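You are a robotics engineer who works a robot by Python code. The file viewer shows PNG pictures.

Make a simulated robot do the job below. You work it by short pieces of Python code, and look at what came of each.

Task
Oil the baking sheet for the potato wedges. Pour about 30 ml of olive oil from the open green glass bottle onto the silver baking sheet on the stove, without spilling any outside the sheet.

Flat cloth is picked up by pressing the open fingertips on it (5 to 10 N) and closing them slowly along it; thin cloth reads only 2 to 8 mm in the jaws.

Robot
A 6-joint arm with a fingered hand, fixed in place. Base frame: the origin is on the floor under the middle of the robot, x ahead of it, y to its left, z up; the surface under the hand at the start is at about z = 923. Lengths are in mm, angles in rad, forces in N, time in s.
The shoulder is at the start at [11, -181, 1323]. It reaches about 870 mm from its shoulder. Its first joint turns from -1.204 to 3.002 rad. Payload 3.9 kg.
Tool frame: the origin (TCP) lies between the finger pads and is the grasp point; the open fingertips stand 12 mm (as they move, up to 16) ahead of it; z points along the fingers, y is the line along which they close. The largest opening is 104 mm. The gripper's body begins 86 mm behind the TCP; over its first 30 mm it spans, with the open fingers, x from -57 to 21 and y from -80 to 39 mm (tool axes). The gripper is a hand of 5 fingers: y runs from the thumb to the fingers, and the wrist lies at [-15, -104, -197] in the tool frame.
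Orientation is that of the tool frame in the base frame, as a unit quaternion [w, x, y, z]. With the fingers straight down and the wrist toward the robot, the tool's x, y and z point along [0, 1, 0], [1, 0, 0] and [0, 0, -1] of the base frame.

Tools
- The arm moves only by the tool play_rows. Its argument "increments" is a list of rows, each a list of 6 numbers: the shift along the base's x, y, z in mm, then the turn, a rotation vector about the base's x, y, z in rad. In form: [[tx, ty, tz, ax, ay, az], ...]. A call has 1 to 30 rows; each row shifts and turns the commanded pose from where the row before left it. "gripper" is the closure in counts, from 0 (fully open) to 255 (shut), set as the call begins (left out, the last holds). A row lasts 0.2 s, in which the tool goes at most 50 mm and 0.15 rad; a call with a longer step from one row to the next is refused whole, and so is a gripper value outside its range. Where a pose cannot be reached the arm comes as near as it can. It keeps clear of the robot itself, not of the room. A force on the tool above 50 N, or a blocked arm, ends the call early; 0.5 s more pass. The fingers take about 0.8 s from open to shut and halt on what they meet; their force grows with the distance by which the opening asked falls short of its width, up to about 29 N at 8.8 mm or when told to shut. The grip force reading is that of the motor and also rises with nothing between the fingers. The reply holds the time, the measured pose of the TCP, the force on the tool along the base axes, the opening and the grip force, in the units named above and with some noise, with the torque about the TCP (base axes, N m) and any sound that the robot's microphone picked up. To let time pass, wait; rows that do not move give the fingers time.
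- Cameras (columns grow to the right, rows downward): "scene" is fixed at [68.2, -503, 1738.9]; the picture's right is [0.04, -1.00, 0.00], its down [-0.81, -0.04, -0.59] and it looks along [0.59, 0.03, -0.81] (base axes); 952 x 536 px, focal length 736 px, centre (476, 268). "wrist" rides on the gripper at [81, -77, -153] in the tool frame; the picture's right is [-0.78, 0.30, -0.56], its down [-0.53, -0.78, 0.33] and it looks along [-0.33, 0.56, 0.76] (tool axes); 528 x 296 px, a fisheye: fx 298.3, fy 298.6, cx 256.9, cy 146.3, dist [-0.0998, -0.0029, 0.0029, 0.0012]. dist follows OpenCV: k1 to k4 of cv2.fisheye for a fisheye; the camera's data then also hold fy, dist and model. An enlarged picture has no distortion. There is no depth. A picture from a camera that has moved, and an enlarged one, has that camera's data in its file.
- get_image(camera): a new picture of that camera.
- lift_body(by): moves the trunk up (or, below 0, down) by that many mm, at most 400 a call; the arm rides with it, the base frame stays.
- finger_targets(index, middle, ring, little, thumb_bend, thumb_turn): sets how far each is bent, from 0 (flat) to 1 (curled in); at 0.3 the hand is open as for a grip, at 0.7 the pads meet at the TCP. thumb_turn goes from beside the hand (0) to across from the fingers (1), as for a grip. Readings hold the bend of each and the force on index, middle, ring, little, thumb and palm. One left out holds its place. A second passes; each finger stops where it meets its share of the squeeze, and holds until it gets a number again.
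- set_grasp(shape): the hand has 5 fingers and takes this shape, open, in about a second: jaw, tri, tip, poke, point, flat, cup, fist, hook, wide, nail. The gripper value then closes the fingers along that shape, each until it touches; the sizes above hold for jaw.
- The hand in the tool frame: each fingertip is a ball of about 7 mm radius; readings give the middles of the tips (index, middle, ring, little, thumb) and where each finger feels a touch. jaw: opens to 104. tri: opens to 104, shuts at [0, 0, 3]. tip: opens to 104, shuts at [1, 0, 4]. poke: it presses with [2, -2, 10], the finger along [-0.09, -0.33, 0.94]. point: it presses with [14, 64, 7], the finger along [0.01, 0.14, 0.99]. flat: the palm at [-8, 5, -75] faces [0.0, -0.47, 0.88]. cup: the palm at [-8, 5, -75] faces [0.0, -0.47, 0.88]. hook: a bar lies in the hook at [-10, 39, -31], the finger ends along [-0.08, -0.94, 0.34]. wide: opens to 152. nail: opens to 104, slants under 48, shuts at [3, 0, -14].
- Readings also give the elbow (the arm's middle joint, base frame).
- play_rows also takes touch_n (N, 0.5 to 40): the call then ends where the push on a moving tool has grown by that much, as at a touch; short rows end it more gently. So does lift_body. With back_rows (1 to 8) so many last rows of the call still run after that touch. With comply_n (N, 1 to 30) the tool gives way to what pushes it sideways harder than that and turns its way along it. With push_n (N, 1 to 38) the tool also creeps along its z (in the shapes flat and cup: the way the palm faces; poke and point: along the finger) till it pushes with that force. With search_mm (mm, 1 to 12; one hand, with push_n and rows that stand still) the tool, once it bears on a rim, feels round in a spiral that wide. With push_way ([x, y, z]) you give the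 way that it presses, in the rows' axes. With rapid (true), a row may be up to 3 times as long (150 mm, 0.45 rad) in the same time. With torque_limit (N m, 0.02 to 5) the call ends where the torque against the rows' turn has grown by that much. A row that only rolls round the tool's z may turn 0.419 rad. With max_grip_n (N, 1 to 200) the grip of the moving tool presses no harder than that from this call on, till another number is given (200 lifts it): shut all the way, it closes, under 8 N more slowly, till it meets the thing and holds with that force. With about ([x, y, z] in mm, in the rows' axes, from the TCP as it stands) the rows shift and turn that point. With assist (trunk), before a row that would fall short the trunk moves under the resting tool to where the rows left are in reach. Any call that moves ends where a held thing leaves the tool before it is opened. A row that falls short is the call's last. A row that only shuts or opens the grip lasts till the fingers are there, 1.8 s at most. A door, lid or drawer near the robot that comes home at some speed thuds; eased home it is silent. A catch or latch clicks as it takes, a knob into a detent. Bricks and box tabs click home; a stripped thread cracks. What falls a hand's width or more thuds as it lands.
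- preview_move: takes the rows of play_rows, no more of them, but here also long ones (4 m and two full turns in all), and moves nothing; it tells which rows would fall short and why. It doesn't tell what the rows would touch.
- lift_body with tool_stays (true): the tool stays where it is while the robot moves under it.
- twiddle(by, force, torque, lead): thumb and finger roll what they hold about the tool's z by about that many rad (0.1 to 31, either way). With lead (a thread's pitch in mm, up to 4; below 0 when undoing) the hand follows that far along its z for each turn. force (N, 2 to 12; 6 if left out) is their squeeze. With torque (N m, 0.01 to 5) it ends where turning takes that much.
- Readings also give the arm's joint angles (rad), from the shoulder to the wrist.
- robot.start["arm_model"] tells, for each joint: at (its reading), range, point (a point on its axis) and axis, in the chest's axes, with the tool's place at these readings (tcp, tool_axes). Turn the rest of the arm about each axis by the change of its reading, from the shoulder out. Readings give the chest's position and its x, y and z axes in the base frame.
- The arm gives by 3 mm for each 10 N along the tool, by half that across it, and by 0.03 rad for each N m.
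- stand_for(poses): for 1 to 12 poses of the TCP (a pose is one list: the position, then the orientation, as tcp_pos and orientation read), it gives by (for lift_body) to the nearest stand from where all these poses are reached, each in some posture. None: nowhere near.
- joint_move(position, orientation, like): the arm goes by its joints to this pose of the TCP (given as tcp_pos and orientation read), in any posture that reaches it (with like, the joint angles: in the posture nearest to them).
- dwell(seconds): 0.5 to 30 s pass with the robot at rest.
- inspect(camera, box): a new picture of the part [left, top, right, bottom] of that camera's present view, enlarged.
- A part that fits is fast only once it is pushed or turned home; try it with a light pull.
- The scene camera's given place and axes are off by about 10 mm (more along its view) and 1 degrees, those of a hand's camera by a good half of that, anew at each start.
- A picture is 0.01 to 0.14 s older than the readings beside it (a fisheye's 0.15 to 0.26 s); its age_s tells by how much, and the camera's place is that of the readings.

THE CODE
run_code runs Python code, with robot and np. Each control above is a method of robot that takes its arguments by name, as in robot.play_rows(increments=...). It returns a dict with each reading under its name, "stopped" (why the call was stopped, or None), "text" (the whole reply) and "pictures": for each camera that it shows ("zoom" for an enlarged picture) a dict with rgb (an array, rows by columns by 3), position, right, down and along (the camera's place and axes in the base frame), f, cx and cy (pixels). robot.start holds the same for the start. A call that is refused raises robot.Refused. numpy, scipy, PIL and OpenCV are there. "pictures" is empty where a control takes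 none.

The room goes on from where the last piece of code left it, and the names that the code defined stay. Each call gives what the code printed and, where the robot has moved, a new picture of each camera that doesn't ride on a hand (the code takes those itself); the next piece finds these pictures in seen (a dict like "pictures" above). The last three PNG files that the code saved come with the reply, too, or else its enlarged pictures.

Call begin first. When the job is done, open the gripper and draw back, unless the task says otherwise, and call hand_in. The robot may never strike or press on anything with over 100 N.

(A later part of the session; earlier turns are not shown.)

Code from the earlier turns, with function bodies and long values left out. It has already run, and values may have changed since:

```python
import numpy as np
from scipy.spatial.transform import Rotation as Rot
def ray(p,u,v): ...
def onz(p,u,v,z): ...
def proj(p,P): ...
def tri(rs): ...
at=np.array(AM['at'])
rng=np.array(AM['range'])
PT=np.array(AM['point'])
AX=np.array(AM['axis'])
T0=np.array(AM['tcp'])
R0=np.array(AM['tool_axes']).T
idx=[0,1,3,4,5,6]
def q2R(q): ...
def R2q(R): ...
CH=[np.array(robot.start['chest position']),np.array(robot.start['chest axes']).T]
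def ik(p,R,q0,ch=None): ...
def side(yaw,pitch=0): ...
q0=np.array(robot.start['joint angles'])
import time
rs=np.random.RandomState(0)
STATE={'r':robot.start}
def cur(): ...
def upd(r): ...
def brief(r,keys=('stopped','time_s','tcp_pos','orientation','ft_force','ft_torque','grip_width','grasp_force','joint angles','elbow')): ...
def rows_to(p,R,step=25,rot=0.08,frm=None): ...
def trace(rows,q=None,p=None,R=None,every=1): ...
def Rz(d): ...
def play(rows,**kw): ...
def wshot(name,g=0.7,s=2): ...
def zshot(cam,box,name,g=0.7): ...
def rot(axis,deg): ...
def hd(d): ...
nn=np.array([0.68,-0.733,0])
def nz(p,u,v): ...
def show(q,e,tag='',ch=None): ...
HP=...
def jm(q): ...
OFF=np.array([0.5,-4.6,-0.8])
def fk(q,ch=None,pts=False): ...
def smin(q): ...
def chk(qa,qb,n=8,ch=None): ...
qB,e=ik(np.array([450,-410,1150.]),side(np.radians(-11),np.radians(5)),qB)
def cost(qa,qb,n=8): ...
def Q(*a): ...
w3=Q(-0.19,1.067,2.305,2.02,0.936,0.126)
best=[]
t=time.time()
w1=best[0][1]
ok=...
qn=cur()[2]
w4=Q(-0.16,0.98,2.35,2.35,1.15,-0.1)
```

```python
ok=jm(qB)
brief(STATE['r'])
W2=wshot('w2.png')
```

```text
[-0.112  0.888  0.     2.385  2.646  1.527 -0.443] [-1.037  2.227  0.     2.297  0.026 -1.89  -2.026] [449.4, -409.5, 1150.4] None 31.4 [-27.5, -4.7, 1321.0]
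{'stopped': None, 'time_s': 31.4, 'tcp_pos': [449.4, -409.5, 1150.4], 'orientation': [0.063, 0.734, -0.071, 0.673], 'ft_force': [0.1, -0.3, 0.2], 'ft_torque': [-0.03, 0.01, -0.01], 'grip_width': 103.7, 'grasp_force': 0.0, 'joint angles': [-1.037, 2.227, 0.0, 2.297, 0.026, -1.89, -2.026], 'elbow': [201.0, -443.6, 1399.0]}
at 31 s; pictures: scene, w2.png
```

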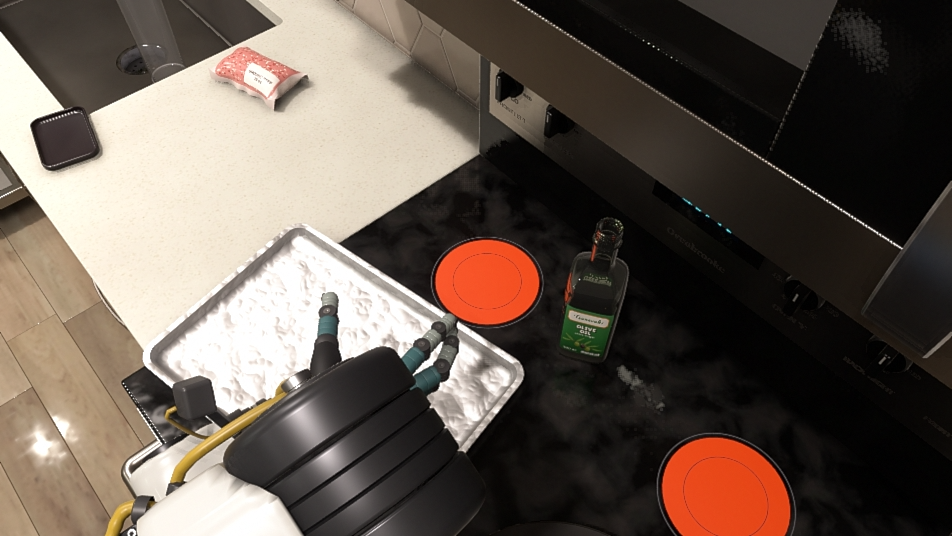

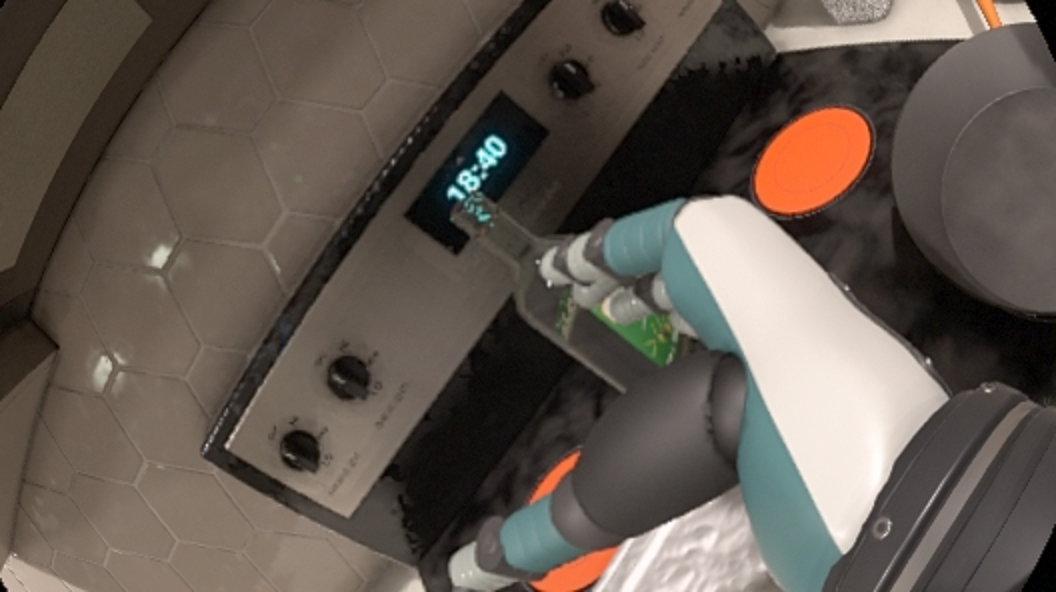

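```python
pc,Rc,qc=cur()
def follow(q,p0,R0_,p1,R1,ch,n=4):
    rv=Rot.from_matrix(R1@R0_.T).as_rotvec();worst=0;mm=9
    for s in np.linspace(0,1,n+1)[1:]:
        q,e=ik(p0+(p1-p0)*s,Rot.from_rotvec(rv*s).as_matrix()@R0_,q,ch);worst=max(worst,e)
        mm=min(mm,np.minimum(q-rng[:,0],rng[:,1]-q)[idx].min())
    return q,worst,mm
G=np.array([560,-620,1035.])
for dz in (-60,-120,-180,-240):
  ch=[CH[0]+[0,0,dz],CH[1]]
  for pitch in (5,15):
    R=side(np.radians(-11),np.radians(pitch))
    q,e,m=follow(qc,pc+[0,0,dz],Rc,np.array([450,-410,1100.]),R,ch);show(q,e,(dz,pitch,'over'),ch)
    q,e,m=follow(q,np.array([450,-410,1100.]),R,G-100*hd(-11),R,ch);show(q,e,(dz,pitch,'pre'),ch)
    q,e,m=follow(q,G-100*hd(-11),R,G,R,ch);show(q,e,(dz,pitch,'grasp'),ch);print('  smin',smin(q))
Z2=zshot('wrist',[210,80,360,210],'z2.png')
```

```text
(-60, 5, 'over') [-1.005  2.202  2.311  0.014 -1.885 -2.063] 0.0 elb [ 194. -453. 1340.] j5 [ 222. -418. 1249.] wr [ 276. -270. 1102.] j7 [ 312. -311. 1098.]
(-60, 5, 'pre') [-1.043  1.809  1.708 -0.374 -1.294 -2.094] 0.0 elb [  96. -507. 1274.] j5 [ 149. -523. 1189.] wr [ 288. -461. 1037.] j7 [ 324. -502. 1033.]
(-60, 5, 'grasp') [-1.152  2.123  1.472 -0.108 -1.073 -1.949] 18.0 elb [ 184. -467. 1304.] j5 [ 241. -501. 1226.] wr [ 378. -480. 1062.] j7 [ 415. -521. 1055.]
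  smin 83.32375141361601
(-60, 15, 'over') [-0.872  2.125  2.372  0.083 -1.763 -2.286] 0.0 elb [ 166. -467. 1350.] j5 [ 203. -426. 1265.] wr [ 279. -270. 1137.] j7 [ 314. -311. 1125.]
(-60, 15, 'pre') [-0.809  1.618  1.778 -0.325 -1.133 -2.51 ] 0.0 elb [  45. -516. 1250.] j5 [ 115. -526. 1177.] wr [ 291. -461. 1072.] j7 [ 326. -502. 1060.]
(-60, 15, 'grasp') [-1.139  2.144  1.468 -0.023 -0.996 -2.087] 0.0 elb [ 189. -464. 1308.] j5 [ 247. -497. 1232.] wr [ 389. -480. 1072.] j7 [ 424. -521. 1060.]
  smin 86.26450927179096
(-120, 5, 'over') [-0.775  2.057  2.396 -0.024 -1.845 -2.315] 0.0 elb [ 143. -478. 1290.] j5 [ 189. -433. 1212.] wr [ 276. -270. 1102.] j7 [ 312. -311. 1098.]
(-120, 5, 'pre') [-0.538  1.371  1.787 -0.498 -1.123 -2.679] 5.0 elb [   5. -510. 1130.] j5 [  91. -518. 1076.] wr [ 293. -457. 1033.] j7 [ 329. -499. 1030.]
(-120, 5, 'grasp') [-1.032  2.086  1.508 -0.114 -1.098 -2.042] 0.0 elb [ 169. -474. 1259.] j5 [ 232. -505. 1186.] wr [ 386. -480. 1037.] j7 [ 422. -521. 1033.]
  smin 79.53369673794646
(-120, 15, 'over') [-0.634  2.003  2.448  0.115 -1.748 -2.523] 0.0 elb [ 120. -486. 1295.] j5 [ 174. -436. 1226.] wr [ 279. -270. 1137.] j7 [ 314. -311. 1125.]
(-120, 15, 'pre') [-0.437  1.344  1.854 -0.291 -1.157 -2.99 ] 14.7 elb [   9. -508. 1121.] j5 [ 100. -510. 1078.] wr [ 306. -450. 1063.] j7 [ 340. -493. 1052.]
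(-120, 15, 'grasp') [-0.906  2.037  1.568 -0.01  -0.977 -2.321] 0.0 elb [ 149. -481. 1269.] j5 [ 219. -508. 1201.] wr [ 389. -480. 1072.] j7 [ 424. -521. 1060.]
  smin 77.80307815351155
(-180, 5, 'over') [-0.532  1.957  2.457  0.021 -1.803 -2.54 ] 0.0 elb [ 103. -492. 1233.] j5 [ 164. -440. 1172.] wr [ 276. -270. 1102.] j7 [ 312. -311. 1098.]
(-180, 5, 'pre') [-0.368  1.348  1.857 -0.392 -1.212 -2.886] 23.4 elb [  14. -509. 1062.] j5 [ 109. -510. 1025.] wr [ 314. -444. 1024.] j7 [ 347. -487. 1022.]
(-180, 5, 'grasp') [-0.8    1.985  1.59  -0.111 -1.052 -2.271] 8.1 elb [ 130. -489. 1212.] j5 [ 206. -514. 1150.] wr [ 386. -480. 1037.] j7 [ 422. -521. 1033.]
  smin 70.94346207772
(-180, 15, 'over') [-0.392  1.95   2.496  0.225 -1.731 -2.71 ] 0.0 elb [  88. -493. 1243.] j5 [ 155. -438. 1191.] wr [ 279. -270. 1137.] j7 [ 314. -311. 1125.]
(-180, 15, 'pre') [-0.376  1.461  1.917 -0.159 -1.281 -3.002] 31.5 elb [  27. -515. 1096.] j5 [ 122. -510. 1059.] wr [ 324. -438. 1053.] j7 [ 356. -482. 1044.]
(-180, 15, 'grasp') [-0.684  1.953  1.643  0.055 -0.964 -2.571] 16.5 elb [ 115. -493. 1218.] j5 [ 197. -514. 1161.] wr [ 389. -480. 1072.] j7 [ 424. -521. 1060.]
  smin 70.05642069693722
(-240, 5, 'over') [-0.296  1.939  2.49   0.149 -1.762 -2.699] 0.0 elb [  77. -495. 1186.] j5 [ 149. -439. 1141.] wr [ 276. -270. 1102.] j7 [ 312. -311. 1098.]
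(-240, 5, 'pre') [-0.241  1.405  1.915 -0.256 -1.301 -3.002] 35.2 elb [  29. -512. 1021.] j5 [ 128. -508.  997.] wr [ 328. -434. 1022.] j7 [ 360. -479. 1020.]
(-240, 5, 'grasp') [-0.585  1.914  1.648 -0.052 -1.013 -2.504] 19.7 elb [ 100. -497. 1157.] j5 [ 186. -518. 1108.] wr [ 386. -480. 1037.] j7 [ 422. -521. 1033.]
  smin 64.77906798379495
(-240, 15, 'over') [-0.168  1.993  2.509  0.401 -1.689 -2.818] 0.0 elb [  66. -488. 1210.] j5 [ 142. -432. 1171.] wr [ 279. -270. 1137.] j7 [ 314. -311. 1125.]
(-240, 15, 'pre') [-0.297  1.589  1.961 -0.003 -1.373 -3.002] 44.9 elb [  44. -517. 1078.] j5 [ 140. -507. 1048.] wr [ 340. -428. 1049.] j7 [ 369. -473. 1041.]
(-240, 15, 'grasp') [-0.489  1.913  1.69   0.162 -0.962 -2.798] 30.4 elb [  92. -498. 1165.] j5 [ 183. -515. 1123.] wr [ 389. -480. 1072.] j7 [ 424. -521. 1060.]
  smin 66.8031580695192
at 31 s; pictures: z2.png
```

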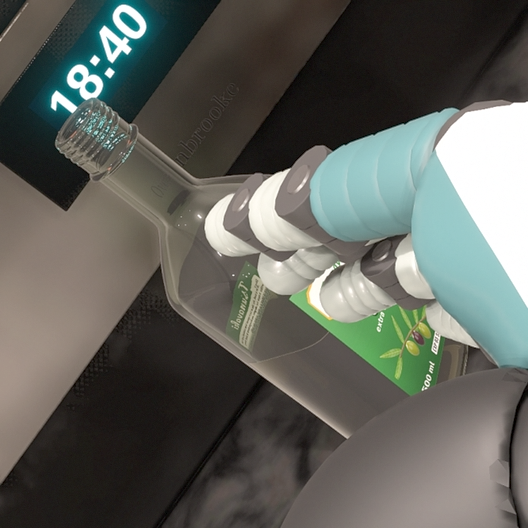

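```python
def Rtilt(phi,a): # tilt top toward heading phi by a deg
    return rot(hd(phi+90),a)
res=[]
t=time.time()
pitch=5
Rg=side(np.radians(-11),np.radians(pitch))
for dz in (-40,-110):
  ch=[CH[0]+[0,0,dz],CH[1]]
  for yaw in (-30,0,30,60):
    Ru=Rz(yaw)@Rg
    for rel in (45,0,-45,-90,-127):   # pour direction relative to tool z heading
        phi=-11+yaw+rel
        M=np.array([500,-325,0.])
        q=qc.copy();p0=pc+[0,0,dz];R0_=Rc;W=0;mm=9;sm=999
        for a in (0,30,60,80,95):
            T=Rtilt(phi,a);mz=np.interp(a,[0,60,95],[1215,1130,1050])
            p1=M+[0,0,mz]-T@np.array([0,0,115.]);R1=T@Ru
            q,e,m=follow(q,p0,R0_,p1,R1,ch,n=3 if a==0 else 2);p0,R0_=p1,R1;W=max(W,e);mm=min(mm,m);sm=min(sm,smin(q))
            if W>3:break
        if W<3: show(q,W,(dz,yaw,rel,phi,round(mm,2),round(sm)),ch)
print(time.time()-t)
```

```text
(-40, 30, -90, -71, np.float64(0.1), 25) [-0.797  2.059  2.198 -0.703 -0.42  -0.679] 0.0 elb [ 146. -478. 1368.] j5 [ 201. -449. 1288.] wr [ 279. -292. 1164.] j7 [ 319. -271. 1131.]
(-110, 30, -90, -71, np.float64(0.01), 22) [-0.507  1.815  2.444  0.165 -0.461 -1.617] 0.0 elb [  78. -507. 1266.] j5 [ 146. -453. 1213.] wr [ 279. -292. 1164.] j7 [ 319. -271. 1131.]
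3.8775017261505127
at 31 s; pictures: none, as the robot has not moved
```

```python
def allsol(p,R,ch=None,N=40):
    sols=[]
    for k in range(N):
        q,e=ik(np.array(p,float),R,rs.uniform(rng[:,0],rng[:,1]),ch)
        if e<0.5 and not any(np.abs(q-x).max()<0.05 for x in sols): sols.append(q)
    return sols
tests={'over':(pc,Rc),'grasp':(G,Rg),'pre':(G-100*hd(-11),Rg),'pour':(np.array([450,-400,1050.]),rot(hd(-34),-90)@Rg),'overlow':(np.array([450,-400,1080.]),Rg)}
for k,(p,R) in tests.items():
    print(k)
    for q in allsol(p,R): show(q,0,round(smin(q)))
    print(robot.stand_for(poses=[[float(x) for x in p]+R2q(R)])['text'])
    print(robot.preview_move(increments=rows_to(p+[0,0,0.1],R,step=50,rot=0.15))['text'])
```

```text
over
53 [-0.116  0.902  2.388  2.656  1.532 -0.431] 0 elb [  18. -445. 1114.] j5 [ 110. -406. 1134.] wr [ 275. -270. 1153.] j7 [ 312. -310. 1149.]
73 [-0.108  0.311  2.118 -0.918 -1.096  2.587] 0 elb [   8. -287. 1005.] j5 [ 108. -280. 1017.] wr [ 275. -270. 1153.] j7 [ 312. -310. 1149.]
48 [-1.04   2.224  2.298  0.021 -1.89  -2.024] 0 elb [ 202. -449. 1396.] j5 [ 226. -415. 1304.] wr [ 275. -270. 1153.] j7 [ 312. -310. 1149.]
by: 0.0
every row is in reach
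fingertips at the last pose, as now bent (base frame): [[441.0, -467.0, 1156.0], [441.0, -468.0, 1139.0], [435.0, -467.0, 1123.0], [416.0, -461.0, 1110.0], [462.0, -352.0, 1151.0]]
grasp
38 [ 0.214  0.638  1.043 -1.162 -0.542 -2.886] 0 elb [  98. -383. 1067.] j5 [ 178. -427. 1023.] wr [ 386. -480. 1037.] j7 [ 422. -521. 1033.]
66 [ 0.185  0.816  1.383  2.537  0.713 -0.211] 0 elb [  83. -427. 1103.] j5 [ 177. -461. 1088.] wr [ 386. -480. 1037.] j7 [ 422. -521. 1033.]
by: -100.0
would fall short: row 3, 4, 5, 6 (row 3: joint 1 at its end (1 is at the shoulder); short by 9.0 mm and 0.0 rad; another posture of the arm reaches the last pose; with assist the robot looks for a place from which the rows are in reach)
fingertips at the last pose, as now bent (base frame): [[552.0, -677.0, 1041.0], [551.0, -678.0, 1024.0], [546.0, -677.0, 1008.0], [526.0, -671.0, 994.0], [573.0, -562.0, 1035.0]]
pre
78 [-0.261  1.092  1.752  2.595  1.     0.114] 0 elb [   2. -480. 1166.] j5 [  98. -490. 1134.] wr [ 288. -461. 1037.] j7 [ 324. -502. 1033.]
57 [-0.233  0.813  1.456 -0.964 -0.775 -2.812] 0 elb [ -11. -426. 1093.] j5 [  73. -456. 1044.] wr [ 288. -461. 1037.] j7 [ 324. -502. 1033.]
by: 0.0
would fall short: row 3, 4, 5 (row 3: joint 1 at its end (1 is at the shoulder); short by 8.0 mm and 0.0 rad; another posture of the arm reaches the last pose; with assist the robot looks for a place from which the rows are in reach)
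fingertips at the last pose, as now bent (base frame): [[454.0, -658.0, 1041.0], [453.0, -659.0, 1024.0], [448.0, -658.0, 1007.0], [428.0, -652.0, 994.0], [475.0, -543.0, 1035.0]]
pour
62 [-0.286  0.51   2.202  1.964  0.935 -1.758] 0 elb [ -41. -347. 1036.] j5 [  59. -331. 1036.] wr [ 267. -273. 1031.] j7 [ 308. -306. 1045.]
64 [-0.252  0.391  1.792 -1.592 -0.8    1.858] 0 elb [ -36. -312. 1018.] j5 [  61. -315.  985.] wr [ 266. -273. 1031.] j7 [ 308. -306. 1045.]
by: 0.0
would fall short: row 4, 5, 6, 7, 8, 9, 10, 11 (row 4: joint 1, 5 at its end (1 is at the shoulder); short by 11.0 mm and 0.14 rad; another posture of the arm reaches the last pose; with assist the robot looks for a place from which the rows are in reach)
fingertips at the last pose, as now bent (base frame): [[475.0, -409.0, 1103.0], [465.0, -423.0, 1104.0], [452.0, -434.0, 1106.0], [428.0, -434.0, 1112.0], [432.0, -388.0, 995.0]]
overlow
66 [-0.205  0.632  2.276  2.416  1.308 -0.449] 0 elb [ -13. -381. 1054.] j5 [  85. -358. 1066.] wr [ 276. -260. 1082.] j7 [ 312. -301. 1078.]
68 [-0.187  0.244  1.942 -1.118 -0.956  2.83 ] 0 elb [ -18. -266. 1000.] j5 [  82. -264.  988.] wr [ 276. -260. 1082.] j7 [ 312. -301. 1078.]
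by: 0.0
would fall short: row 2 (row 2: joint 1 at its end (1 is at the shoulder); short by 36.0 mm and 0.0 rad; another posture of the arm reaches the last pose; with assist the robot looks for a place from which the rows are in reach)
fingertips at the last pose, as now bent (base frame): [[442.0, -457.0, 1086.0], [441.0, -458.0, 1069.0], [436.0, -457.0, 1053.0], [416.0, -451.0, 1039.0], [463.0, -342.0, 1080.0]]
at 31 s; pictures: scene
```

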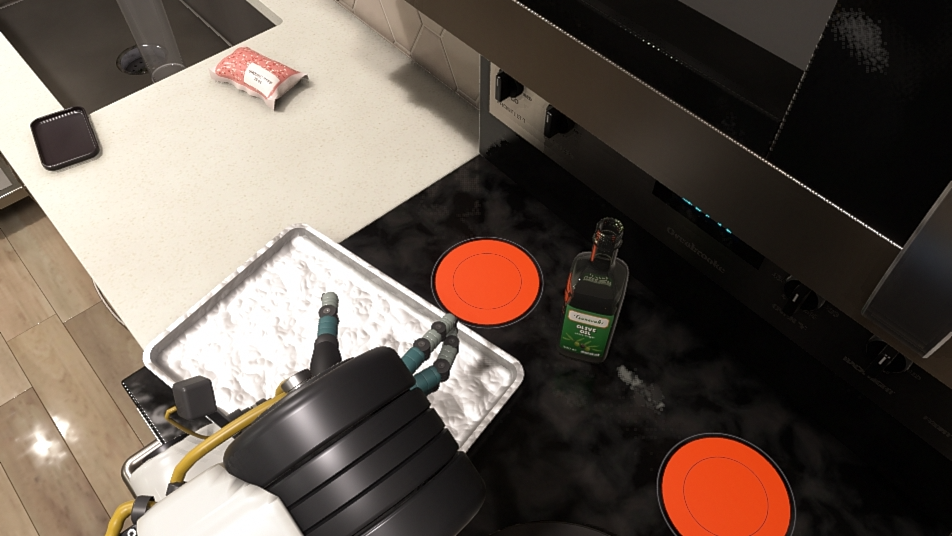

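```python
qb=Q(-0.2,0.9,2.0,2.5,1.1,-0.1)
for p,pit,yaw in [((450,-500,1060),5,-11),((450,-500,1080),5,-11),((460,-540,1090),5,-11),((460,-600,1080),5,-11),((480,-480,1100),0,-11),((480,-480,1080),0,-11),((450,-520,1100),-5,-11),((480,-520,1090),0,-20),((560,-620,1035),0,-11),((560,-620,1070),0,-11)]:
    R=side(np.radians(yaw),np.radians(pit))
    ss=allsol(p,R,N=30)
    print(p,pit,yaw,robot.stand_for(poses=[[float(x) for x in p]+R2q(R)])['text'])
    for q in ss: print('    ',q[idx],round(smin(q)))
```

```text
(450, -500, 1060) 5 -11 by: 0.0
     [-0.286  1.003  2.073  2.584  1.258 -0.073] 69
(450, -500, 1080) 5 -11 by: 0.0
     [-0.287  1.084  2.111  2.649  1.311 -0.055] 63
(460, -540, 1090) 5 -11 by: 0.0
     [-1.126  1.948  1.874 -0.262 -1.508 -2.051] 54
     [-0.288  1.211  2.015  2.732  1.251  0.046] 59
(460, -600, 1080) 5 -11 by: 0.0
     [-0.332  1.298  1.846  2.742  1.111  0.194] 56
     [-1.129  1.871  1.687 -0.345 -1.327 -2.008] 52
     [-0.305  0.944  1.605 -0.787 -0.88  -2.876] 64
(480, -480, 1100) 0 -11 by: 0.0
     [-0.149  0.893  2.087  2.528  1.244 -0.183] 73
(480, -480, 1080) 0 -11 by: 0.0
     [-0.157  0.831  2.048  2.468  1.194 -0.176] 76
(450, -520, 1100) -5 -11 by: 0.0
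     [-0.302  1.071  2.061  2.475  1.271  0.128] 64
     [-0.275  0.733  1.739 -1.052 -0.976 -2.856] 71
(480, -520, 1090) 0 -20 by: 0.0
     [-0.073  0.827  1.977  2.471  1.301 -0.205] 77
(560, -620, 1035) 0 -11 by: -100.0
     [ 0.192  0.771  1.356  2.365  0.689 -0.05 ] 59
     [ 0.228  0.64   0.968 -1.389 -0.542 -2.611] 38
(560, -620, 1070) 0 -11 by: -100.0
     [ 0.177  0.846  1.441  2.498  0.744 -0.127] 67
     [ 0.207  0.667  1.093 -1.187 -0.57  -2.813] 40
at 31 s; pictures: scene
```

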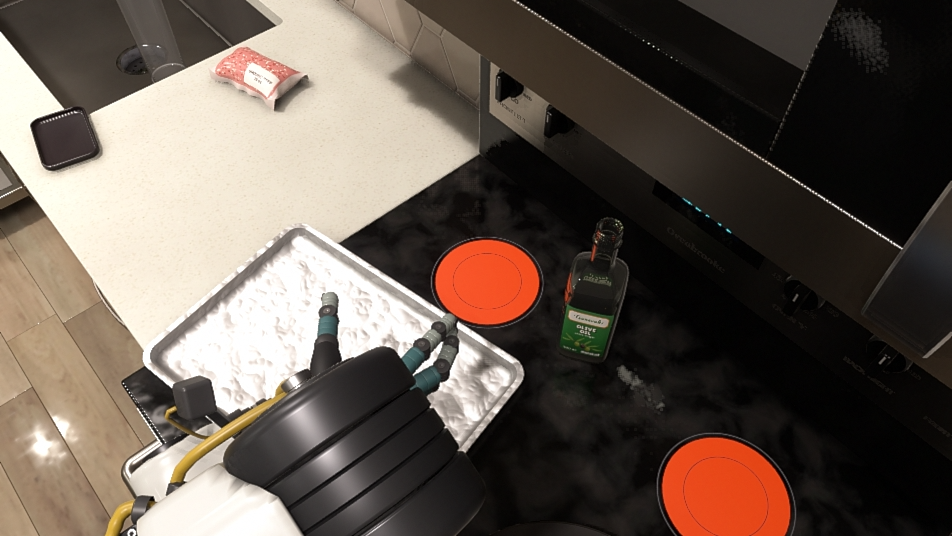

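```python
def metr(qa,qb,n=16):
    ps=[];Hs=[]
    for s in np.linspace(0,1,n+1):
        p,R=fk(qa+(qb-qa)*s);ps.append(p);Hs.append(p+HP@R.T)
    ps=np.array(ps);H=np.concatenate(Hs);d=ps[-1]-ps[0]
    t=np.clip((ps-ps[0])@d/(d@d+1e-9),0,1)
    dev=np.linalg.norm(ps-ps[0]-t[:,None]*d,axis=1).max()
    dev2=np.linalg.norm(ps-ps[0]-np.linspace(0,1,n+1)[:,None]*d,axis=1).max()
    sink=min(ps[0,2],ps[-1,2])-ps[:,2].min();N=H@nn
    hi=N[H[:,2]>1330]
    return dict(dev=round(dev),dev2=round(dev2),sink=round(sink),zmin=round(H[:,2].min()),nmax=round(N.max()),nhi=round(hi.max()) if len(hi) else 0,xmin=round(H[:,0].min()))
print(metr(Q(-0.199,1.653,2.292,1.401,1.524,-0.869),Q(-0.576,1.958,1.901,-1.11,-2.016,2.971)))
print(metr(Q(-0.37,1.696,2.34,-0.951,-0.744,2.079),qc))
print('rejected',metr(Q(-0.37,1.696,2.34,-0.951,-0.744,2.079),qB))
print('rejected',metr(Q(-0.37,1.696,2.34,-0.951,-0.744,2.079),w3))
print(smin(Q(-0.015,1.557,2.241,0.526,1.447,-0.961)))
qt=Q(-0.149,0.893,2.087,2.528,1.244,-0.183)
print(metr(qc,qt));chk(qc,qt,12)
p,R=fk(Q(-0.576,1.958,1.901,-1.11,-2.016,2.971))
for q in allsol(p,R):print(q[idx],smin(q))
```

```text
{'dev': 293, 'dev2': 316, 'sink': 272, 'zmin': 1139, 'nmax': 731, 'nhi': 728, 'xmin': 286}
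{'dev': 50, 'dev2': 67, 'sink': 0, 'zmin': 1094, 'nmax': 656, 'nhi': 528, 'xmin': 249}
rejected {'dev': 111, 'dev2': 186, 'sink': 0, 'zmin': 1101, 'nmax': 661, 'nhi': 618, 'xmin': 230}
rejected {'dev': 84, 'dev2': 119, 'sink': 77, 'zmin': 1148, 'nmax': 662, 'nhi': 607, 'xmin': 249}
21.19180564898296
{'dev': 203, 'dev2': 204, 'sink': 147, 'zmin': 901, 'nmax': 723, 'nhi': 0, 'xmin': 227}
0.0 [-1.037  2.227  2.297  0.026 -1.89  -2.026] tcp [ 450. -410. 1152.] nmax 652.0 nhi None z 1103.0 1264.0 wr [ 276. -270. 1154.] smin 48
0.08 [-0.963  2.116  2.28   0.235 -1.629 -1.872] tcp [ 433. -459. 1099.] nmax 663.0 nhi None z 1033.0 1253.0 wr [ 291. -298. 1162.] smin 51
0.17 [-0.889  2.005  2.262  0.443 -1.368 -1.719] tcp [ 405. -480. 1044.] nmax 638.0 nhi None z 971.0 1223.0 wr [ 300. -327. 1167.] smin 52
0.25 [-0.815  1.893  2.245  0.652 -1.107 -1.565] tcp [ 381. -471.  995.] nmax 631.0 nhi None z 929.0 1177.0 wr [ 303. -355. 1170.] smin 47
0.33 [-0.741  1.782  2.227  0.86  -0.845 -1.412] tcp [ 370. -434.  961.] nmax 618.0 nhi None z 904.0 1167.0 wr [ 302. -379. 1167.] smin 36
0.42 [-0.667  1.671  2.21   1.069 -0.584 -1.258] tcp [ 379. -385.  952.] nmax 595.0 nhi None z 909.0 1160.0 wr [ 298. -399. 1160.] smin 23
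0.5 [-0.593  1.56   2.192  1.277 -0.323 -1.104] tcp [ 404. -338.  970.] nmax 572.0 nhi None z 955.0 1149.0 wr [ 293. -413. 1149.] smin 6
0.58 [-0.519  1.449  2.175  1.486 -0.062 -0.951] tcp [ 440. -310. 1012.] nmax 556.0 nhi None z 984.0 1136.0 wr [ 288. -419. 1136.] smin 6
0.67 [-0.445  1.338  2.157  1.694  0.199 -0.797] tcp [ 475. -311. 1065.] nmax 592.0 nhi None z 1011.0 1165.0 wr [ 286. -417. 1120.] smin 16
0.75 [-0.371  1.226  2.139  1.903  0.46  -0.644] tcp [ 500. -341. 1113.] nmax 652.0 nhi None z 1049.0 1191.0 wr [ 286. -407. 1106.] smin 38
0.83 [-0.297  1.115  2.122  2.111  0.722 -0.49 ] tcp [ 508. -392. 1140.] nmax 700.0 nhi None z 1085.0 1202.0 wr [ 290. -390. 1094.] smin 58
0.92 [-0.223  1.004  2.105  2.32   0.983 -0.337] tcp [ 501. -444. 1135.] nmax 721.0 nhi None z 1087.0 1194.0 wr [ 297. -367. 1086.] smin 69
1.0 [-0.149  0.893  2.087  2.528  1.244 -0.183] tcp [ 480. -480. 1100.] nmax 723.0 nhi None z 1043.0 1200.0 wr [ 306. -340. 1085.] smin 73
[-0.02   1.198  2.299  1.612  1.247 -0.725] 28.180513195532168
[ 0.068  1.107  1.88  -1.722 -1.152  2.835] 52.21791662743085
at 31 s; pictures: none, as the robot has not moved
```

```python
AXn=AX/np.maximum(np.linalg.norm(AX,axis=1,keepdims=True),1e-9)
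def fkv(Qs):
    n=len(Qs);R=np.tile(np.eye(3),(n,1,1));t=np.zeros((n,3));P=[];A=[]
    for i in idx:
        P.append(R@PT[i]+t);A.append(R@AXn[i])
        Ri=Rot.from_rotvec(np.outer(Qs[:,i]-at[i],AXn[i])).as_matrix()
        t=np.einsum('nij,nj->ni',R,PT[i]-Ri@PT[i])+t;R=R@Ri
    p=(R@T0+t)@CH[1].T+CH[0]+OFF;Rt=CH[1]@R@R0
    P=np.stack(P,1)@CH[1].T+CH[0]+OFF;A=np.stack(A,1)@CH[1].T
    return p,Rt,P,A
def sminv(Qs):
    p,R,P,A=fkv(Qs);J=np.concatenate([np.cross(A,p[:,None]-P),200*A],2)
    return np.linalg.svd(J)[1][:,-1]*np.sign(np.linalg.det(J))
def freev(Qs):
    p,R,P,A=fkv(Qs);H=p[:,None]+np.einsum('nij,kj->nki',R,HP);N=H@nn
    lim=np.interp(H[...,2],[1280,1340],[690,620])
    body=np.linalg.norm(H-np.array([11,-150,1323]),axis=2).min(1)
    return (N<lim).all(1)&(H[...,2].min(1)>1070)&(H[...,0].min(1)>260)&(body>280)&(P[:,2,2]>1090)&(P[:,4,2]>1090),p
def edge(a,b):
    Qs=a+np.linspace(0,1,12)[:,None]*(b-a);f,ps=freev(Qs)
    if not f.all(): return False
    d=ps[-1]-ps[0]
    return np.linalg.norm(ps-ps[0]-np.linspace(0,1,12)[:,None]*d,axis=1).max()<110 and min(ps[0,2],ps[-1,2])-ps[:,2].min()<20
qgoal,e=ik(np.array([480,-400,1150.]),side(np.radians(-11),0),qt);print(qgoal,e,sminv(np.array([qc,qgoal,q0])),freev(np.array([qc,qgoal])))
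lo=Q(-1.05,0.7,1.7,-1.0,-1.9,-2.6);hi=Q(0.4,2.3,2.35,2.7,1.6,0.5)
Qs=rs.uniform(lo,hi,(300000,7));f,ps=freev(Qs);Qs=Qs[f&(ps[:,2]>1150)&(ps@nn<620)];s=sminv(Qs);Qs=Qs[np.abs(s)>42];s=s[np.abs(s)>42]
print(len(Qs),(s>0).sum())
Qs=np.vstack([qc,qgoal,Qs[:2500]]);s=sminv(Qs)
import heapq
D=np.abs(Qs[:,None]-Qs[None]).max(2)
pq=[(0,0,-1)];par={};t=time.time()
while pq and time.time()-t<60:
    c,i,pa=heapq.heappop(pq)
    if i in par: continue
    if pa>=0 and not edge(Qs[pa],Qs[i]): continue
    par[i]=pa
    if i==1: break
    for j in np.where(D[i]<2.0)[0]:
        if j not in par and (np.sign(s[i])!=np.sign(s[j]) or D[i,j]<1.0): heapq.heappush(pq,(c+0.4+D[i,j]**2,int(j),i))
print(1 in par,len(par),time.time()-t)
if 1 in par:
    path=[1]
    while par[path[-1]]>=0: path.append(par[path[-1]])
    path=[Qs[i] for i in path[::-1]]
    for a,b in zip(path[:-1],path[1:]):
        p,R=fk(b);print(b[idx],p.round(),sminv(b[None]).round(),metr(a,b))
        for x in allsol(p,R,N=25): print('       alt',x[idx])
```

```text
[-0.044  0.669  0.     2.296  2.477  1.358 -0.518] 1.6468547743646406e-12 [ 48.011  64.246 -12.396] (array([ True, False]), array([[ 450.376, -409.779, 1151.68 ],
       [ 480.   , -400.   , 1150.   ]]))
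10424 2752
False 2501 15.482938528060913
at 31 s; pictures: none, as the robot has not moved
```

```python
def search(start,goal,nodes,maxhop=2.0):
    Qs=np.vstack([start,goal,nodes]);s=sminv(Qs)
    D=np.abs(Qs[:,None]-Qs[None]).max(2)
    pq=[(0,0,-1)];par={};t=time.time()
    while pq and time.time()-t<60:
        c,i,pa=heapq.heappop(pq)
        if i in par: continue
        if pa>=0 and not edge(Qs[pa],Qs[i]): continue
        par[i]=pa
        if i==1: break
        for j in np.where(D[i]<maxhop)[0]:
            if j not in par: heapq.heappush(pq,(c+0.4+D[i,j]**2,int(j),i))
    if 1 not in par: print('none');return None
    path=[1]
    while par[path[-1]]>=0: path.append(par[path[-1]])
    path=[Qs[i] for i in path[::-1]]
    for a,b in zip(path[:-1],path[1:]):
        p,R=fk(b);print(b[idx],p.round(),sminv(b[None]).round(),metr(a,b))
        for x in allsol(p,R,N=25): print('       alt',x[idx])
    return path
nodes=Qs[2:].copy()
print(freev(qB[None]))
path=search(qc,qB,nodes)
```

```text
(array([ True]), array([[ 450.45 , -409.084, 1149.857]]))
[-0.308  2.156  2.347  0.649 -0.864 -0.942] [ 502. -379. 1236.] [57.] {'dev': 29, 'dev2': 31, 'sink': 0, 'zmin': 1094, 'nmax': 672, 'nhi': 445, 'xmin': 276}
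       alt [ 0.574  0.319  2.241  0.077 -1.978 -2.482]
       alt [ 0.573  0.939  2.088 -2.469  1.712  0.935]
       alt [-0.308  2.156  2.347  0.649 -0.864 -0.942]
[-0.051  2.148  2.35   1.099 -0.516 -0.938] [ 498. -326. 1284.] [44.] {'dev': 2, 'dev2': 7, 'sink': 0, 'zmin': 1167, 'nmax': 635, 'nhi': 616, 'xmin': 311}
       alt [ 0.722  0.58   2.318  0.802 -1.997 -1.722]
       alt [ 0.753  0.933  1.977 -2.068  1.67   1.266]
       alt [-0.051  2.148  2.35   1.099 -0.516 -0.938]
       alt [-0.097  2.25   1.963 -1.23   0.394  1.382]
[-0.2    1.155  2.185  2.23   0.652 -0.928] [ 524. -359. 1177.] [54.] {'dev': 73, 'dev2': 78, 'sink': 0, 'zmin': 1111, 'nmax': 676, 'nhi': 616, 'xmin': 305}
       alt [-0.161  0.953  1.801 -1.62  -0.424  2.828]
       alt [-0.2    1.155  2.185  2.23   0.652 -0.928]
       alt [-0.949  2.392  2.151  2.472  1.731 -0.088]
[-0.112  0.888  2.385  2.646  1.527 -0.443] [ 450. -409. 1150.] [53.] {'dev': 24, 'dev2': 27, 'sink': 0, 'zmin': 1101, 'nmax': 684, 'nhi': 0, 'xmin': 276}
       alt [-0.104  0.306  2.112 -0.925 -1.093  2.584]
       alt [-0.112  0.888  2.385  2.646  1.527 -0.443]
       alt [-1.043  2.236  2.296  0.033 -1.892 -2.016]
at 31 s; pictures: none, as the robot has not moved
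```

```python
for a,b in zip(path[:-1],path[1:]):
    print(sminv(a+np.linspace(0,1,12)[:,None]*(b-a)).round())
_edge=edge
def edge(a,b):
    Qs=a+np.linspace(0,1,14)[:,None]*(b-a)
    return freev(Qs)[0].all() and sminv(Qs).min()>THR
Qs=rs.uniform(lo,hi,(300000,7));f,ps=freev(Qs);Qs=Qs[f];s=sminv(Qs);Qs=Qs[s>30];print(len(Qs))
for THR in (30,22):
    print('THR',THR)
    p2=search(qc,qB,Qs[:2000],1.3)
    if p2: break
```

```text
[48. 50. 51. 53. 54. 56. 57. 58. 59. 59. 59. 57.]
[57. 57. 57. 56. 55. 54. 53. 52. 50. 48. 46. 44.]
[44. 35. 26. 17.  8. -2. -0. 12. 23. 34. 44. 54.]
[54. 59. 62. 63. 62. 62. 61. 59. 58. 57. 55. 53.]
6106
THR 30
none
THR 22
none
at 31 s; pictures: none, as the robot has not moved
```

```python
from scipy.optimize import minimize
def viol(Qs):
    p,R,P,A=fkv(Qs);H=p[:,None]+np.einsum('nij,kj->nki',R,HP);N=H@nn
    lim=np.interp(H[...,2],[1280,1340],[700,630])
    body=np.linalg.norm(H-np.array([11,-150,1323]),axis=2).min(1)
    v=np.stack([(N-lim).max(1),1060-H[...,2].min(1),240-H[...,0].min(1),260-body,1085-P[:,2,2],1085-P[:,4,2],300*(Qs-(rng[:,1]-0.1))[:,idx].max(1),300*((rng[:,0]+0.1)-Qs)[:,idx].max(1)],1)
    return np.maximum(v,0)
def dense(W,n=6): return np.vstack([a+np.linspace(0,1,n,endpoint=False)[:,None]*(b-a) for a,b in zip(W[:-1],W[1:])]+[W[-1:]])
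K=7
init=dense(np.array(path),2)[1:-1]
def mk(x):
    W=np.zeros((K,7));W[:,idx]=x.reshape(K,6);return np.vstack([qc,W,qB])
def obj(x):
    W=mk(x);Qd=dense(W);s=sminv(Qd)
    return 5*np.log(np.exp(-s/5).sum())+0.01*(viol(Qd)**2).sum()+0.5*(np.diff(W,axis=0)**2).sum()
t=time.time()
o=minimize(obj,init[:,idx].ravel(),method='L-BFGS-B',options=dict(maxiter=150))
W=mk(o.x);Qd=dense(W);print(time.time()-t,o.fun);print(W[:,idx]);print(sminv(Qd).round());print(viol(Qd).max(0));print(fkv(W)[0].round())
```

```text
18.649819374084473 -4.733869202389939
[[-1.037  2.227  2.297  0.026 -1.89  -2.026]
 [-0.697  2.199  2.313  0.33  -1.406 -1.534]
 [-0.454  2.167  2.339  0.618 -1.042 -1.164]
 [-0.406  2.21   2.347  0.754 -1.086 -0.968]
 [-0.478  2.407  2.413  0.518 -1.82  -0.897]
 [-0.229  1.497  2.048  1.675  0.172 -0.828]
 [-0.2    1.122  2.194  2.2    0.931 -0.82 ]
 [-0.158  1.005  2.29   2.412  1.167 -0.661]
 [-0.112  0.888  2.385  2.646  1.527 -0.443]]
[48. 50. 51. 52. 54. 55. 57. 57. 58. 58. 59. 59. 59. 59. 59. 59. 58. 58. 58. 57. 56. 54. 52. 50. 47. 54. 53. 46. 33. 13. 14. 24. 34. 43. 50. 55. 58. 59. 59.
 60. 60. 60. 60. 59. 58. 57. 56. 55. 53.]
[0.018 0.378 0.    0.    0.    0.    0.034 0.   ]
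[[ 450. -410. 1152.]
 [ 485. -426. 1183.]
 [ 488. -408. 1193.]
 [ 471. -427. 1203.]
 [ 436. -434. 1356.]
 [ 541. -369. 1177.]
 [ 512. -410. 1199.]
 [ 490. -406. 1188.]
 [ 450. -409. 1150.]]
at 31 s; pictures: none, as the robot has not moved
```

```python
from scipy import ndimage
g=[np.linspace(0.6,2.45,20),np.linspace(1.3,2.42,9),np.linspace(-0.6,2.7,45),np.linspace(-1.9,1.6,48)]
M=np.stack(np.meshgrid(*g,indexing='ij'),-1).reshape(-1,4)
Qs=np.zeros((len(M),7));Qs[:,0]=-0.2;Qs[:,6]=-0.9;Qs[:,[1,3,4,5]]=M
Sg=sminv(Qs).reshape([len(x) for x in g])
def gi(q): return tuple(int(np.abs(g[k]-q[j]).argmin()) for k,j in enumerate([1,3,4,5]))
for thr in (2,4,6,8,10,14,18):
    L,n=ndimage.label(Sg>thr);print(thr,L[gi(qc)],L[gi(qB)])
```

```text
2 1 1
4 1 1
6 1 1
8 2 1
10 2 1
14 2 1
18 2 1
at 31 s; pictures: none, as the robot has not moved
```

```python
edge=_edge
rng_true=rng.copy()
def allsol_ext(p,R,N=30):
    global rng
    rng=rng_true+np.array([-0.08,0.08])
    try: return allsol(p,R,N=N)
    finally: rng=rng_true
L,n=ndimage.label(Sg>14)
Qs=rs.uniform(lo,hi,(400000,7));f,ps=freev(Qs);Qs=Qs[f&(ps[:,2]>1130)&(ps@nn<640)];s=sminv(Qs);Qs=Qs[s>45]
lab=np.array([L[gi(q)] for q in Qs]);NC=Qs[lab==L[gi(qc)]];NB=Qs[lab==L[gi(qB)]];print(len(NC),len(NB))
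D=np.abs(NB[:,None]-NC[None]).max(2)
order=np.argsort(D.min(1));t=time.time();cands=[]
for i in order:
    if time.time()-t>90: break
    p,R=fk(NB[i]);al=allsol_ext(p,R,N=14)
    if len(al)>1: continue
    al=allsol_ext(p,R,N=50)
    if len(al)>1: continue
    for j in np.argsort(D[i])[:40]:
        if edge(NC[j],NB[i]):
            cands.append((D[i,j],NC[j],NB[i]));print(round(D[i,j],2),NC[j][idx],NB[i][idx],fk(NC[j])[0].round(),p.round(),metr(NC[j],NB[i]));break
    if len(cands)>=5: break
```

```text
2199 1106
1.06 [ 0.185  2.022  2.282  1.177 -0.54  -0.312] [-0.213  1.087  2.148  2.119  0.522 -0.827] [ 492. -350. 1363.] [ 523. -346. 1154.] {'dev': 72, 'dev2': 72, 'sink': 0, 'zmin': 1090, 'nmax': 671, 'nhi': 618, 'xmin': 289}
at 31 s; pictures: none, as the robot has not moved
```

```python
b=cands[0][2];a=path[2]
print(edge(a,b),metr(a,b))
def rows_joint(Wp,n=10):
    Qd=dense(np.array(Wp),n);p,R,_,_=fkv(Qd);rows=[]
    for i in range(1,len(Qd)):
        rows.append([float(x) for x in np.r_[p[i]-p[i-1],Rot.from_matrix(R[i]@R[i-1].T).as_rotvec()]])
    return rows
rows=rows_joint([qc,path[1]],20)+rows_joint([path[1],path[2]],8)
print(np.abs(np.array(rows)).max(0))
pv=robot.preview_move(increments=rows)['text'];print(pv)
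if pv.startswith('every'):
    r=play(rows);brief(r)
```

```text
True {'dev': 61, 'dev2': 62, 'sink': 0, 'zmin': 1090, 'nmax': 671, 'nhi': 616, 'xmin': 305}
[4.844 8.08  8.842 0.095 0.034 0.02 ]
every row is in reach
fingertips at the last pose, as now bent (base frame): [[500.0, -288.0, 1238.0], [509.0, -278.0, 1248.0], [513.0, -266.0, 1260.0], [503.0, -252.0, 1277.0], [495.0, -368.0, 1323.0]]
{'stopped': None, 'time_s': 37.5, 'tcp_pos': [495.5, -325.5, 1284.2], 'orientation': [0.488, -0.172, 0.787, -0.335], 'ft_force': [-0.1, -0.6, -0.2], 'ft_torque': [0.02, 0.0, -0.01], 'grip_width': 103.7, 'grasp_force': 0.0, 'joint angles': [-0.051, 2.15, 0.0, 2.349, 1.103, -0.513, -0.944], 'elbow': [50.1, -458.5, 1501.4]}
at 38 s; pictures: scene
```

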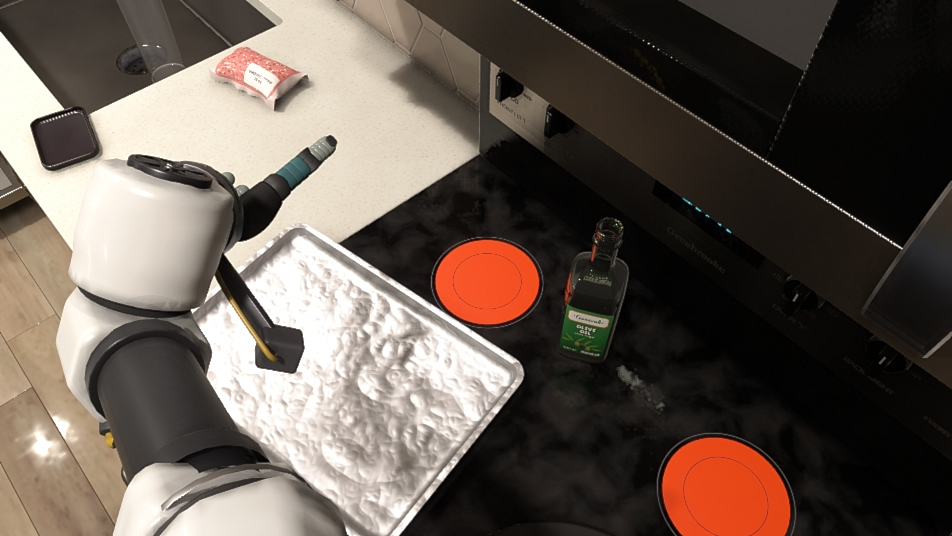

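```python
ok=jm(b);brief(STATE['r'])
```

```text
refused it found no way there; nothing moved
{'stopped': None, 'time_s': 37.5, 'tcp_pos': [495.5, -325.5, 1284.2], 'orientation': [0.488, -0.172, 0.787, -0.335], 'ft_force': [-0.1, -0.6, -0.2], 'ft_torque': [0.02, 0.0, -0.01], 'grip_width': 103.7, 'grasp_force': 0.0, 'joint angles': [-0.051, 2.15, 0.0, 2.349, 1.103, -0.513, -0.944], 'elbow': [50.1, -458.5, 1501.4]}
at 38 s; pictures: scene
```

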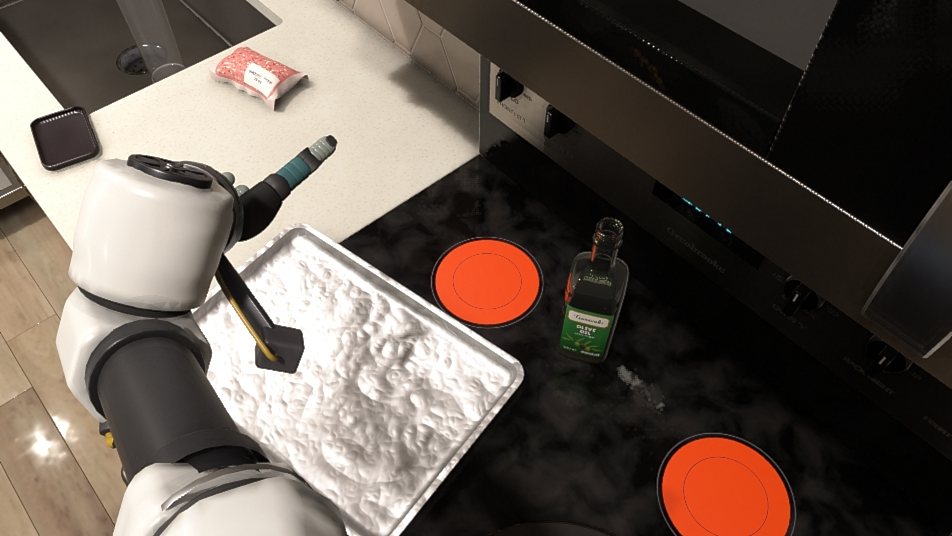

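```python
p,R=fk(b);print(robot.stand_for(poses=[[float(x) for x in p]+R2q(R)])['text'])
print(robot.preview_move(increments=rows_to(p,R,50,0.15))['text'])
print(fk(b,pts=True)[2].round())
CP=np.array([81,-77,-153.]);CR=np.array([[-0.78,0.30,-0.56],[-0.53,-0.78,0.33],[-0.33,0.56,0.76]])
def view(Qs,X):
    p,R,P,A=fkv(Qs);c=np.einsum('nji,nj->ni',R,X-p)-CP;c=c@CR.T
    r=np.hypot(c[:,0],c[:,1]);th=np.arctan2(r,c[:,2]);td=th*(1-0.1*th**2)
    return np.stack([257+298*td*c[:,0]/r,146+298*td*c[:,1]/r],1),th
lo2=Q(-1.05,1.5,1.7,-1.5,-1.9,-2.9);hi2=Q(0.6,2.45,2.35,2.7,1.6,2.9)
Qs=rs.uniform(lo2,hi2,(300000,7));f,ps=freev(Qs);Qs=Qs[f]
uv,th=view(Qs,np.array([40,-490,1050.]))
m=(th<1.0)&(uv[:,0]>40)&(uv[:,0]<400)&(uv[:,1]>40)&(uv[:,1]<250)&((uv[:,0]<230)|(uv[:,1]<80))
Qs=Qs[m];uv=uv[m];s=sminv(Qs);print(len(Qs),(s>20).sum())
qn=cur()[2]
k=0
for i in np.argsort(np.abs(Qs-qn).max(1)):
    Qd=qn+np.linspace(0,1,14)[:,None]*(Qs[i]-qn)
    if sminv(Qd).min()>20 and freev(Qd)[0].all():
        print(i,Qs[i][idx],uv[i].round(),fk(Qs[i])[0].round(),sminv(Qd).min());k+=1
        if k>5:break
```

```text
by: 0.0
would fall short: row 5, 6, 7, 8, 9, 10, 11, 12, 13, 14, 15, 16, 17, 18 (row 5: the arm can't take that pose from this posture; short by 6.0 mm and 0.105 rad; another posture of the arm reaches the last pose; with assist the robot looks for a place from which the rows are in reach)
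fingertips at the last pose, as now bent (base frame): [[545.0, -355.0, 1206.0], [548.0, -371.0, 1202.0], [547.0, -388.0, 1198.0], [530.0, -406.0, 1197.0], [502.0, -332.0, 1100.0]]
[[  12. -117. 1322.]
 [  12. -187. 1322.]
 [   8. -479. 1165.]
 [ 106. -455. 1157.]
 [ 303. -379. 1116.]
 [ 356. -378. 1133.]]
34 25
31 [-0.17   2.114  1.972  1.829 -1.394 -0.007] [ 48. 220.] [ 313. -499. 1191.] 43.33663784860589
22 [-0.296  2.142  1.936  1.89  -1.457 -0.862] [77. 42.] [ 297. -531. 1172.] 43.33663784860589
19 [-0.281  2.377  1.898  2.118 -1.5   -0.938] [118.  52.] [ 295. -509. 1240.] 43.33663784860589
2 [-0.415  2.447  1.981  1.87  -1.425  0.098] [ 59. 144.] [ 302. -498. 1215.] 43.33663784860589
3 [-0.511  2.258  1.888  1.791 -1.333  0.154] [ 50. 212.] [ 303. -523. 1139.] 43.33663784860589
1 [-0.457  2.419  1.991  1.664 -1.641  0.033] [50. 45.] [ 293. -536. 1252.] 43.33663784860589
at 38 s; pictures: scene
```

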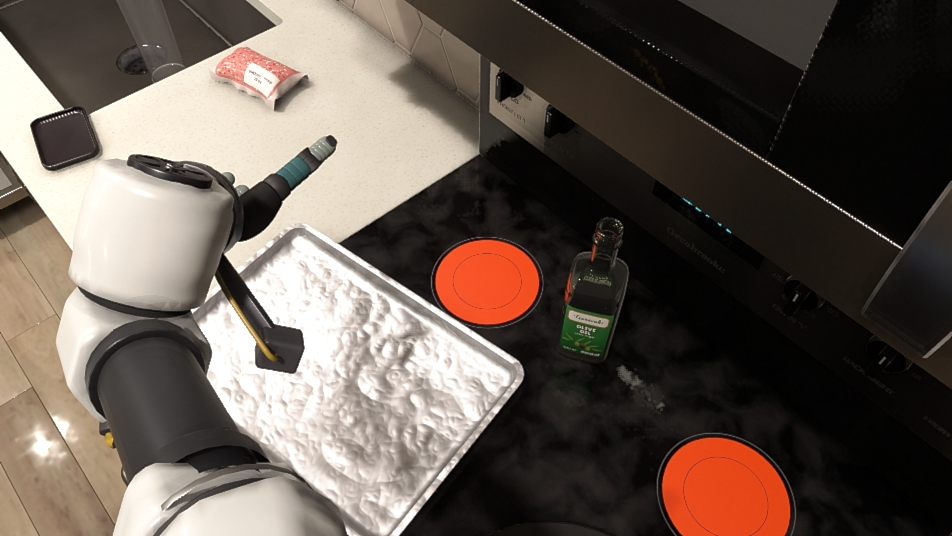

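```python
qv=Q(-0.28,2.27,1.93,1.95,-1.47,-0.45)
print(view(qv[None],np.array([40,-490,1050.])),metr(qn,qv),sminv(qn+np.linspace(0,1,14)[:,None]*(qv-qn)).round())
rows=rows_joint([qn,qv],24)
pv=robot.preview_move(increments=rows)['text'];print(pv)
if pv.startswith('every'):
    r=play(rows);brief(r);W3=wshot('w3.png')
```

```text
(array([[ 70.235, 100.947]]), array([0.676])) {'dev': 65, 'dev2': 70, 'sink': 7, 'zmin': 1145, 'nmax': 660, 'nhi': 615, 'xmin': 269} [43. 47. 49. 49. 49. 49. 49. 50. 51. 52. 54. 57. 60. 63.]
every row is in reach
fingertips at the last pose, as now bent (base frame): [[306.0, -492.0, 1159.0], [318.0, -504.0, 1157.0], [332.0, -513.0, 1159.0], [354.0, -512.0, 1169.0], [274.0, -536.0, 1263.0]]
{'stopped': None, 'time_s': 42.8, 'tcp_pos': [292.5, -514.0, 1211.6], 'orientation': [-0.194, 0.312, 0.797, -0.479], 'ft_force': [-0.4, -0.4, -0.8], 'ft_torque': [0.0, -0.01, 0.02], 'grip_width': 103.7, 'grasp_force': 0.1, 'joint angles': [-0.276, 2.269, 0.0, 1.936, 1.946, -1.471, -0.442], 'elbow': [99.5, -436.1, 1520.6]}
at 43 s; pictures: scene, w3.png
```

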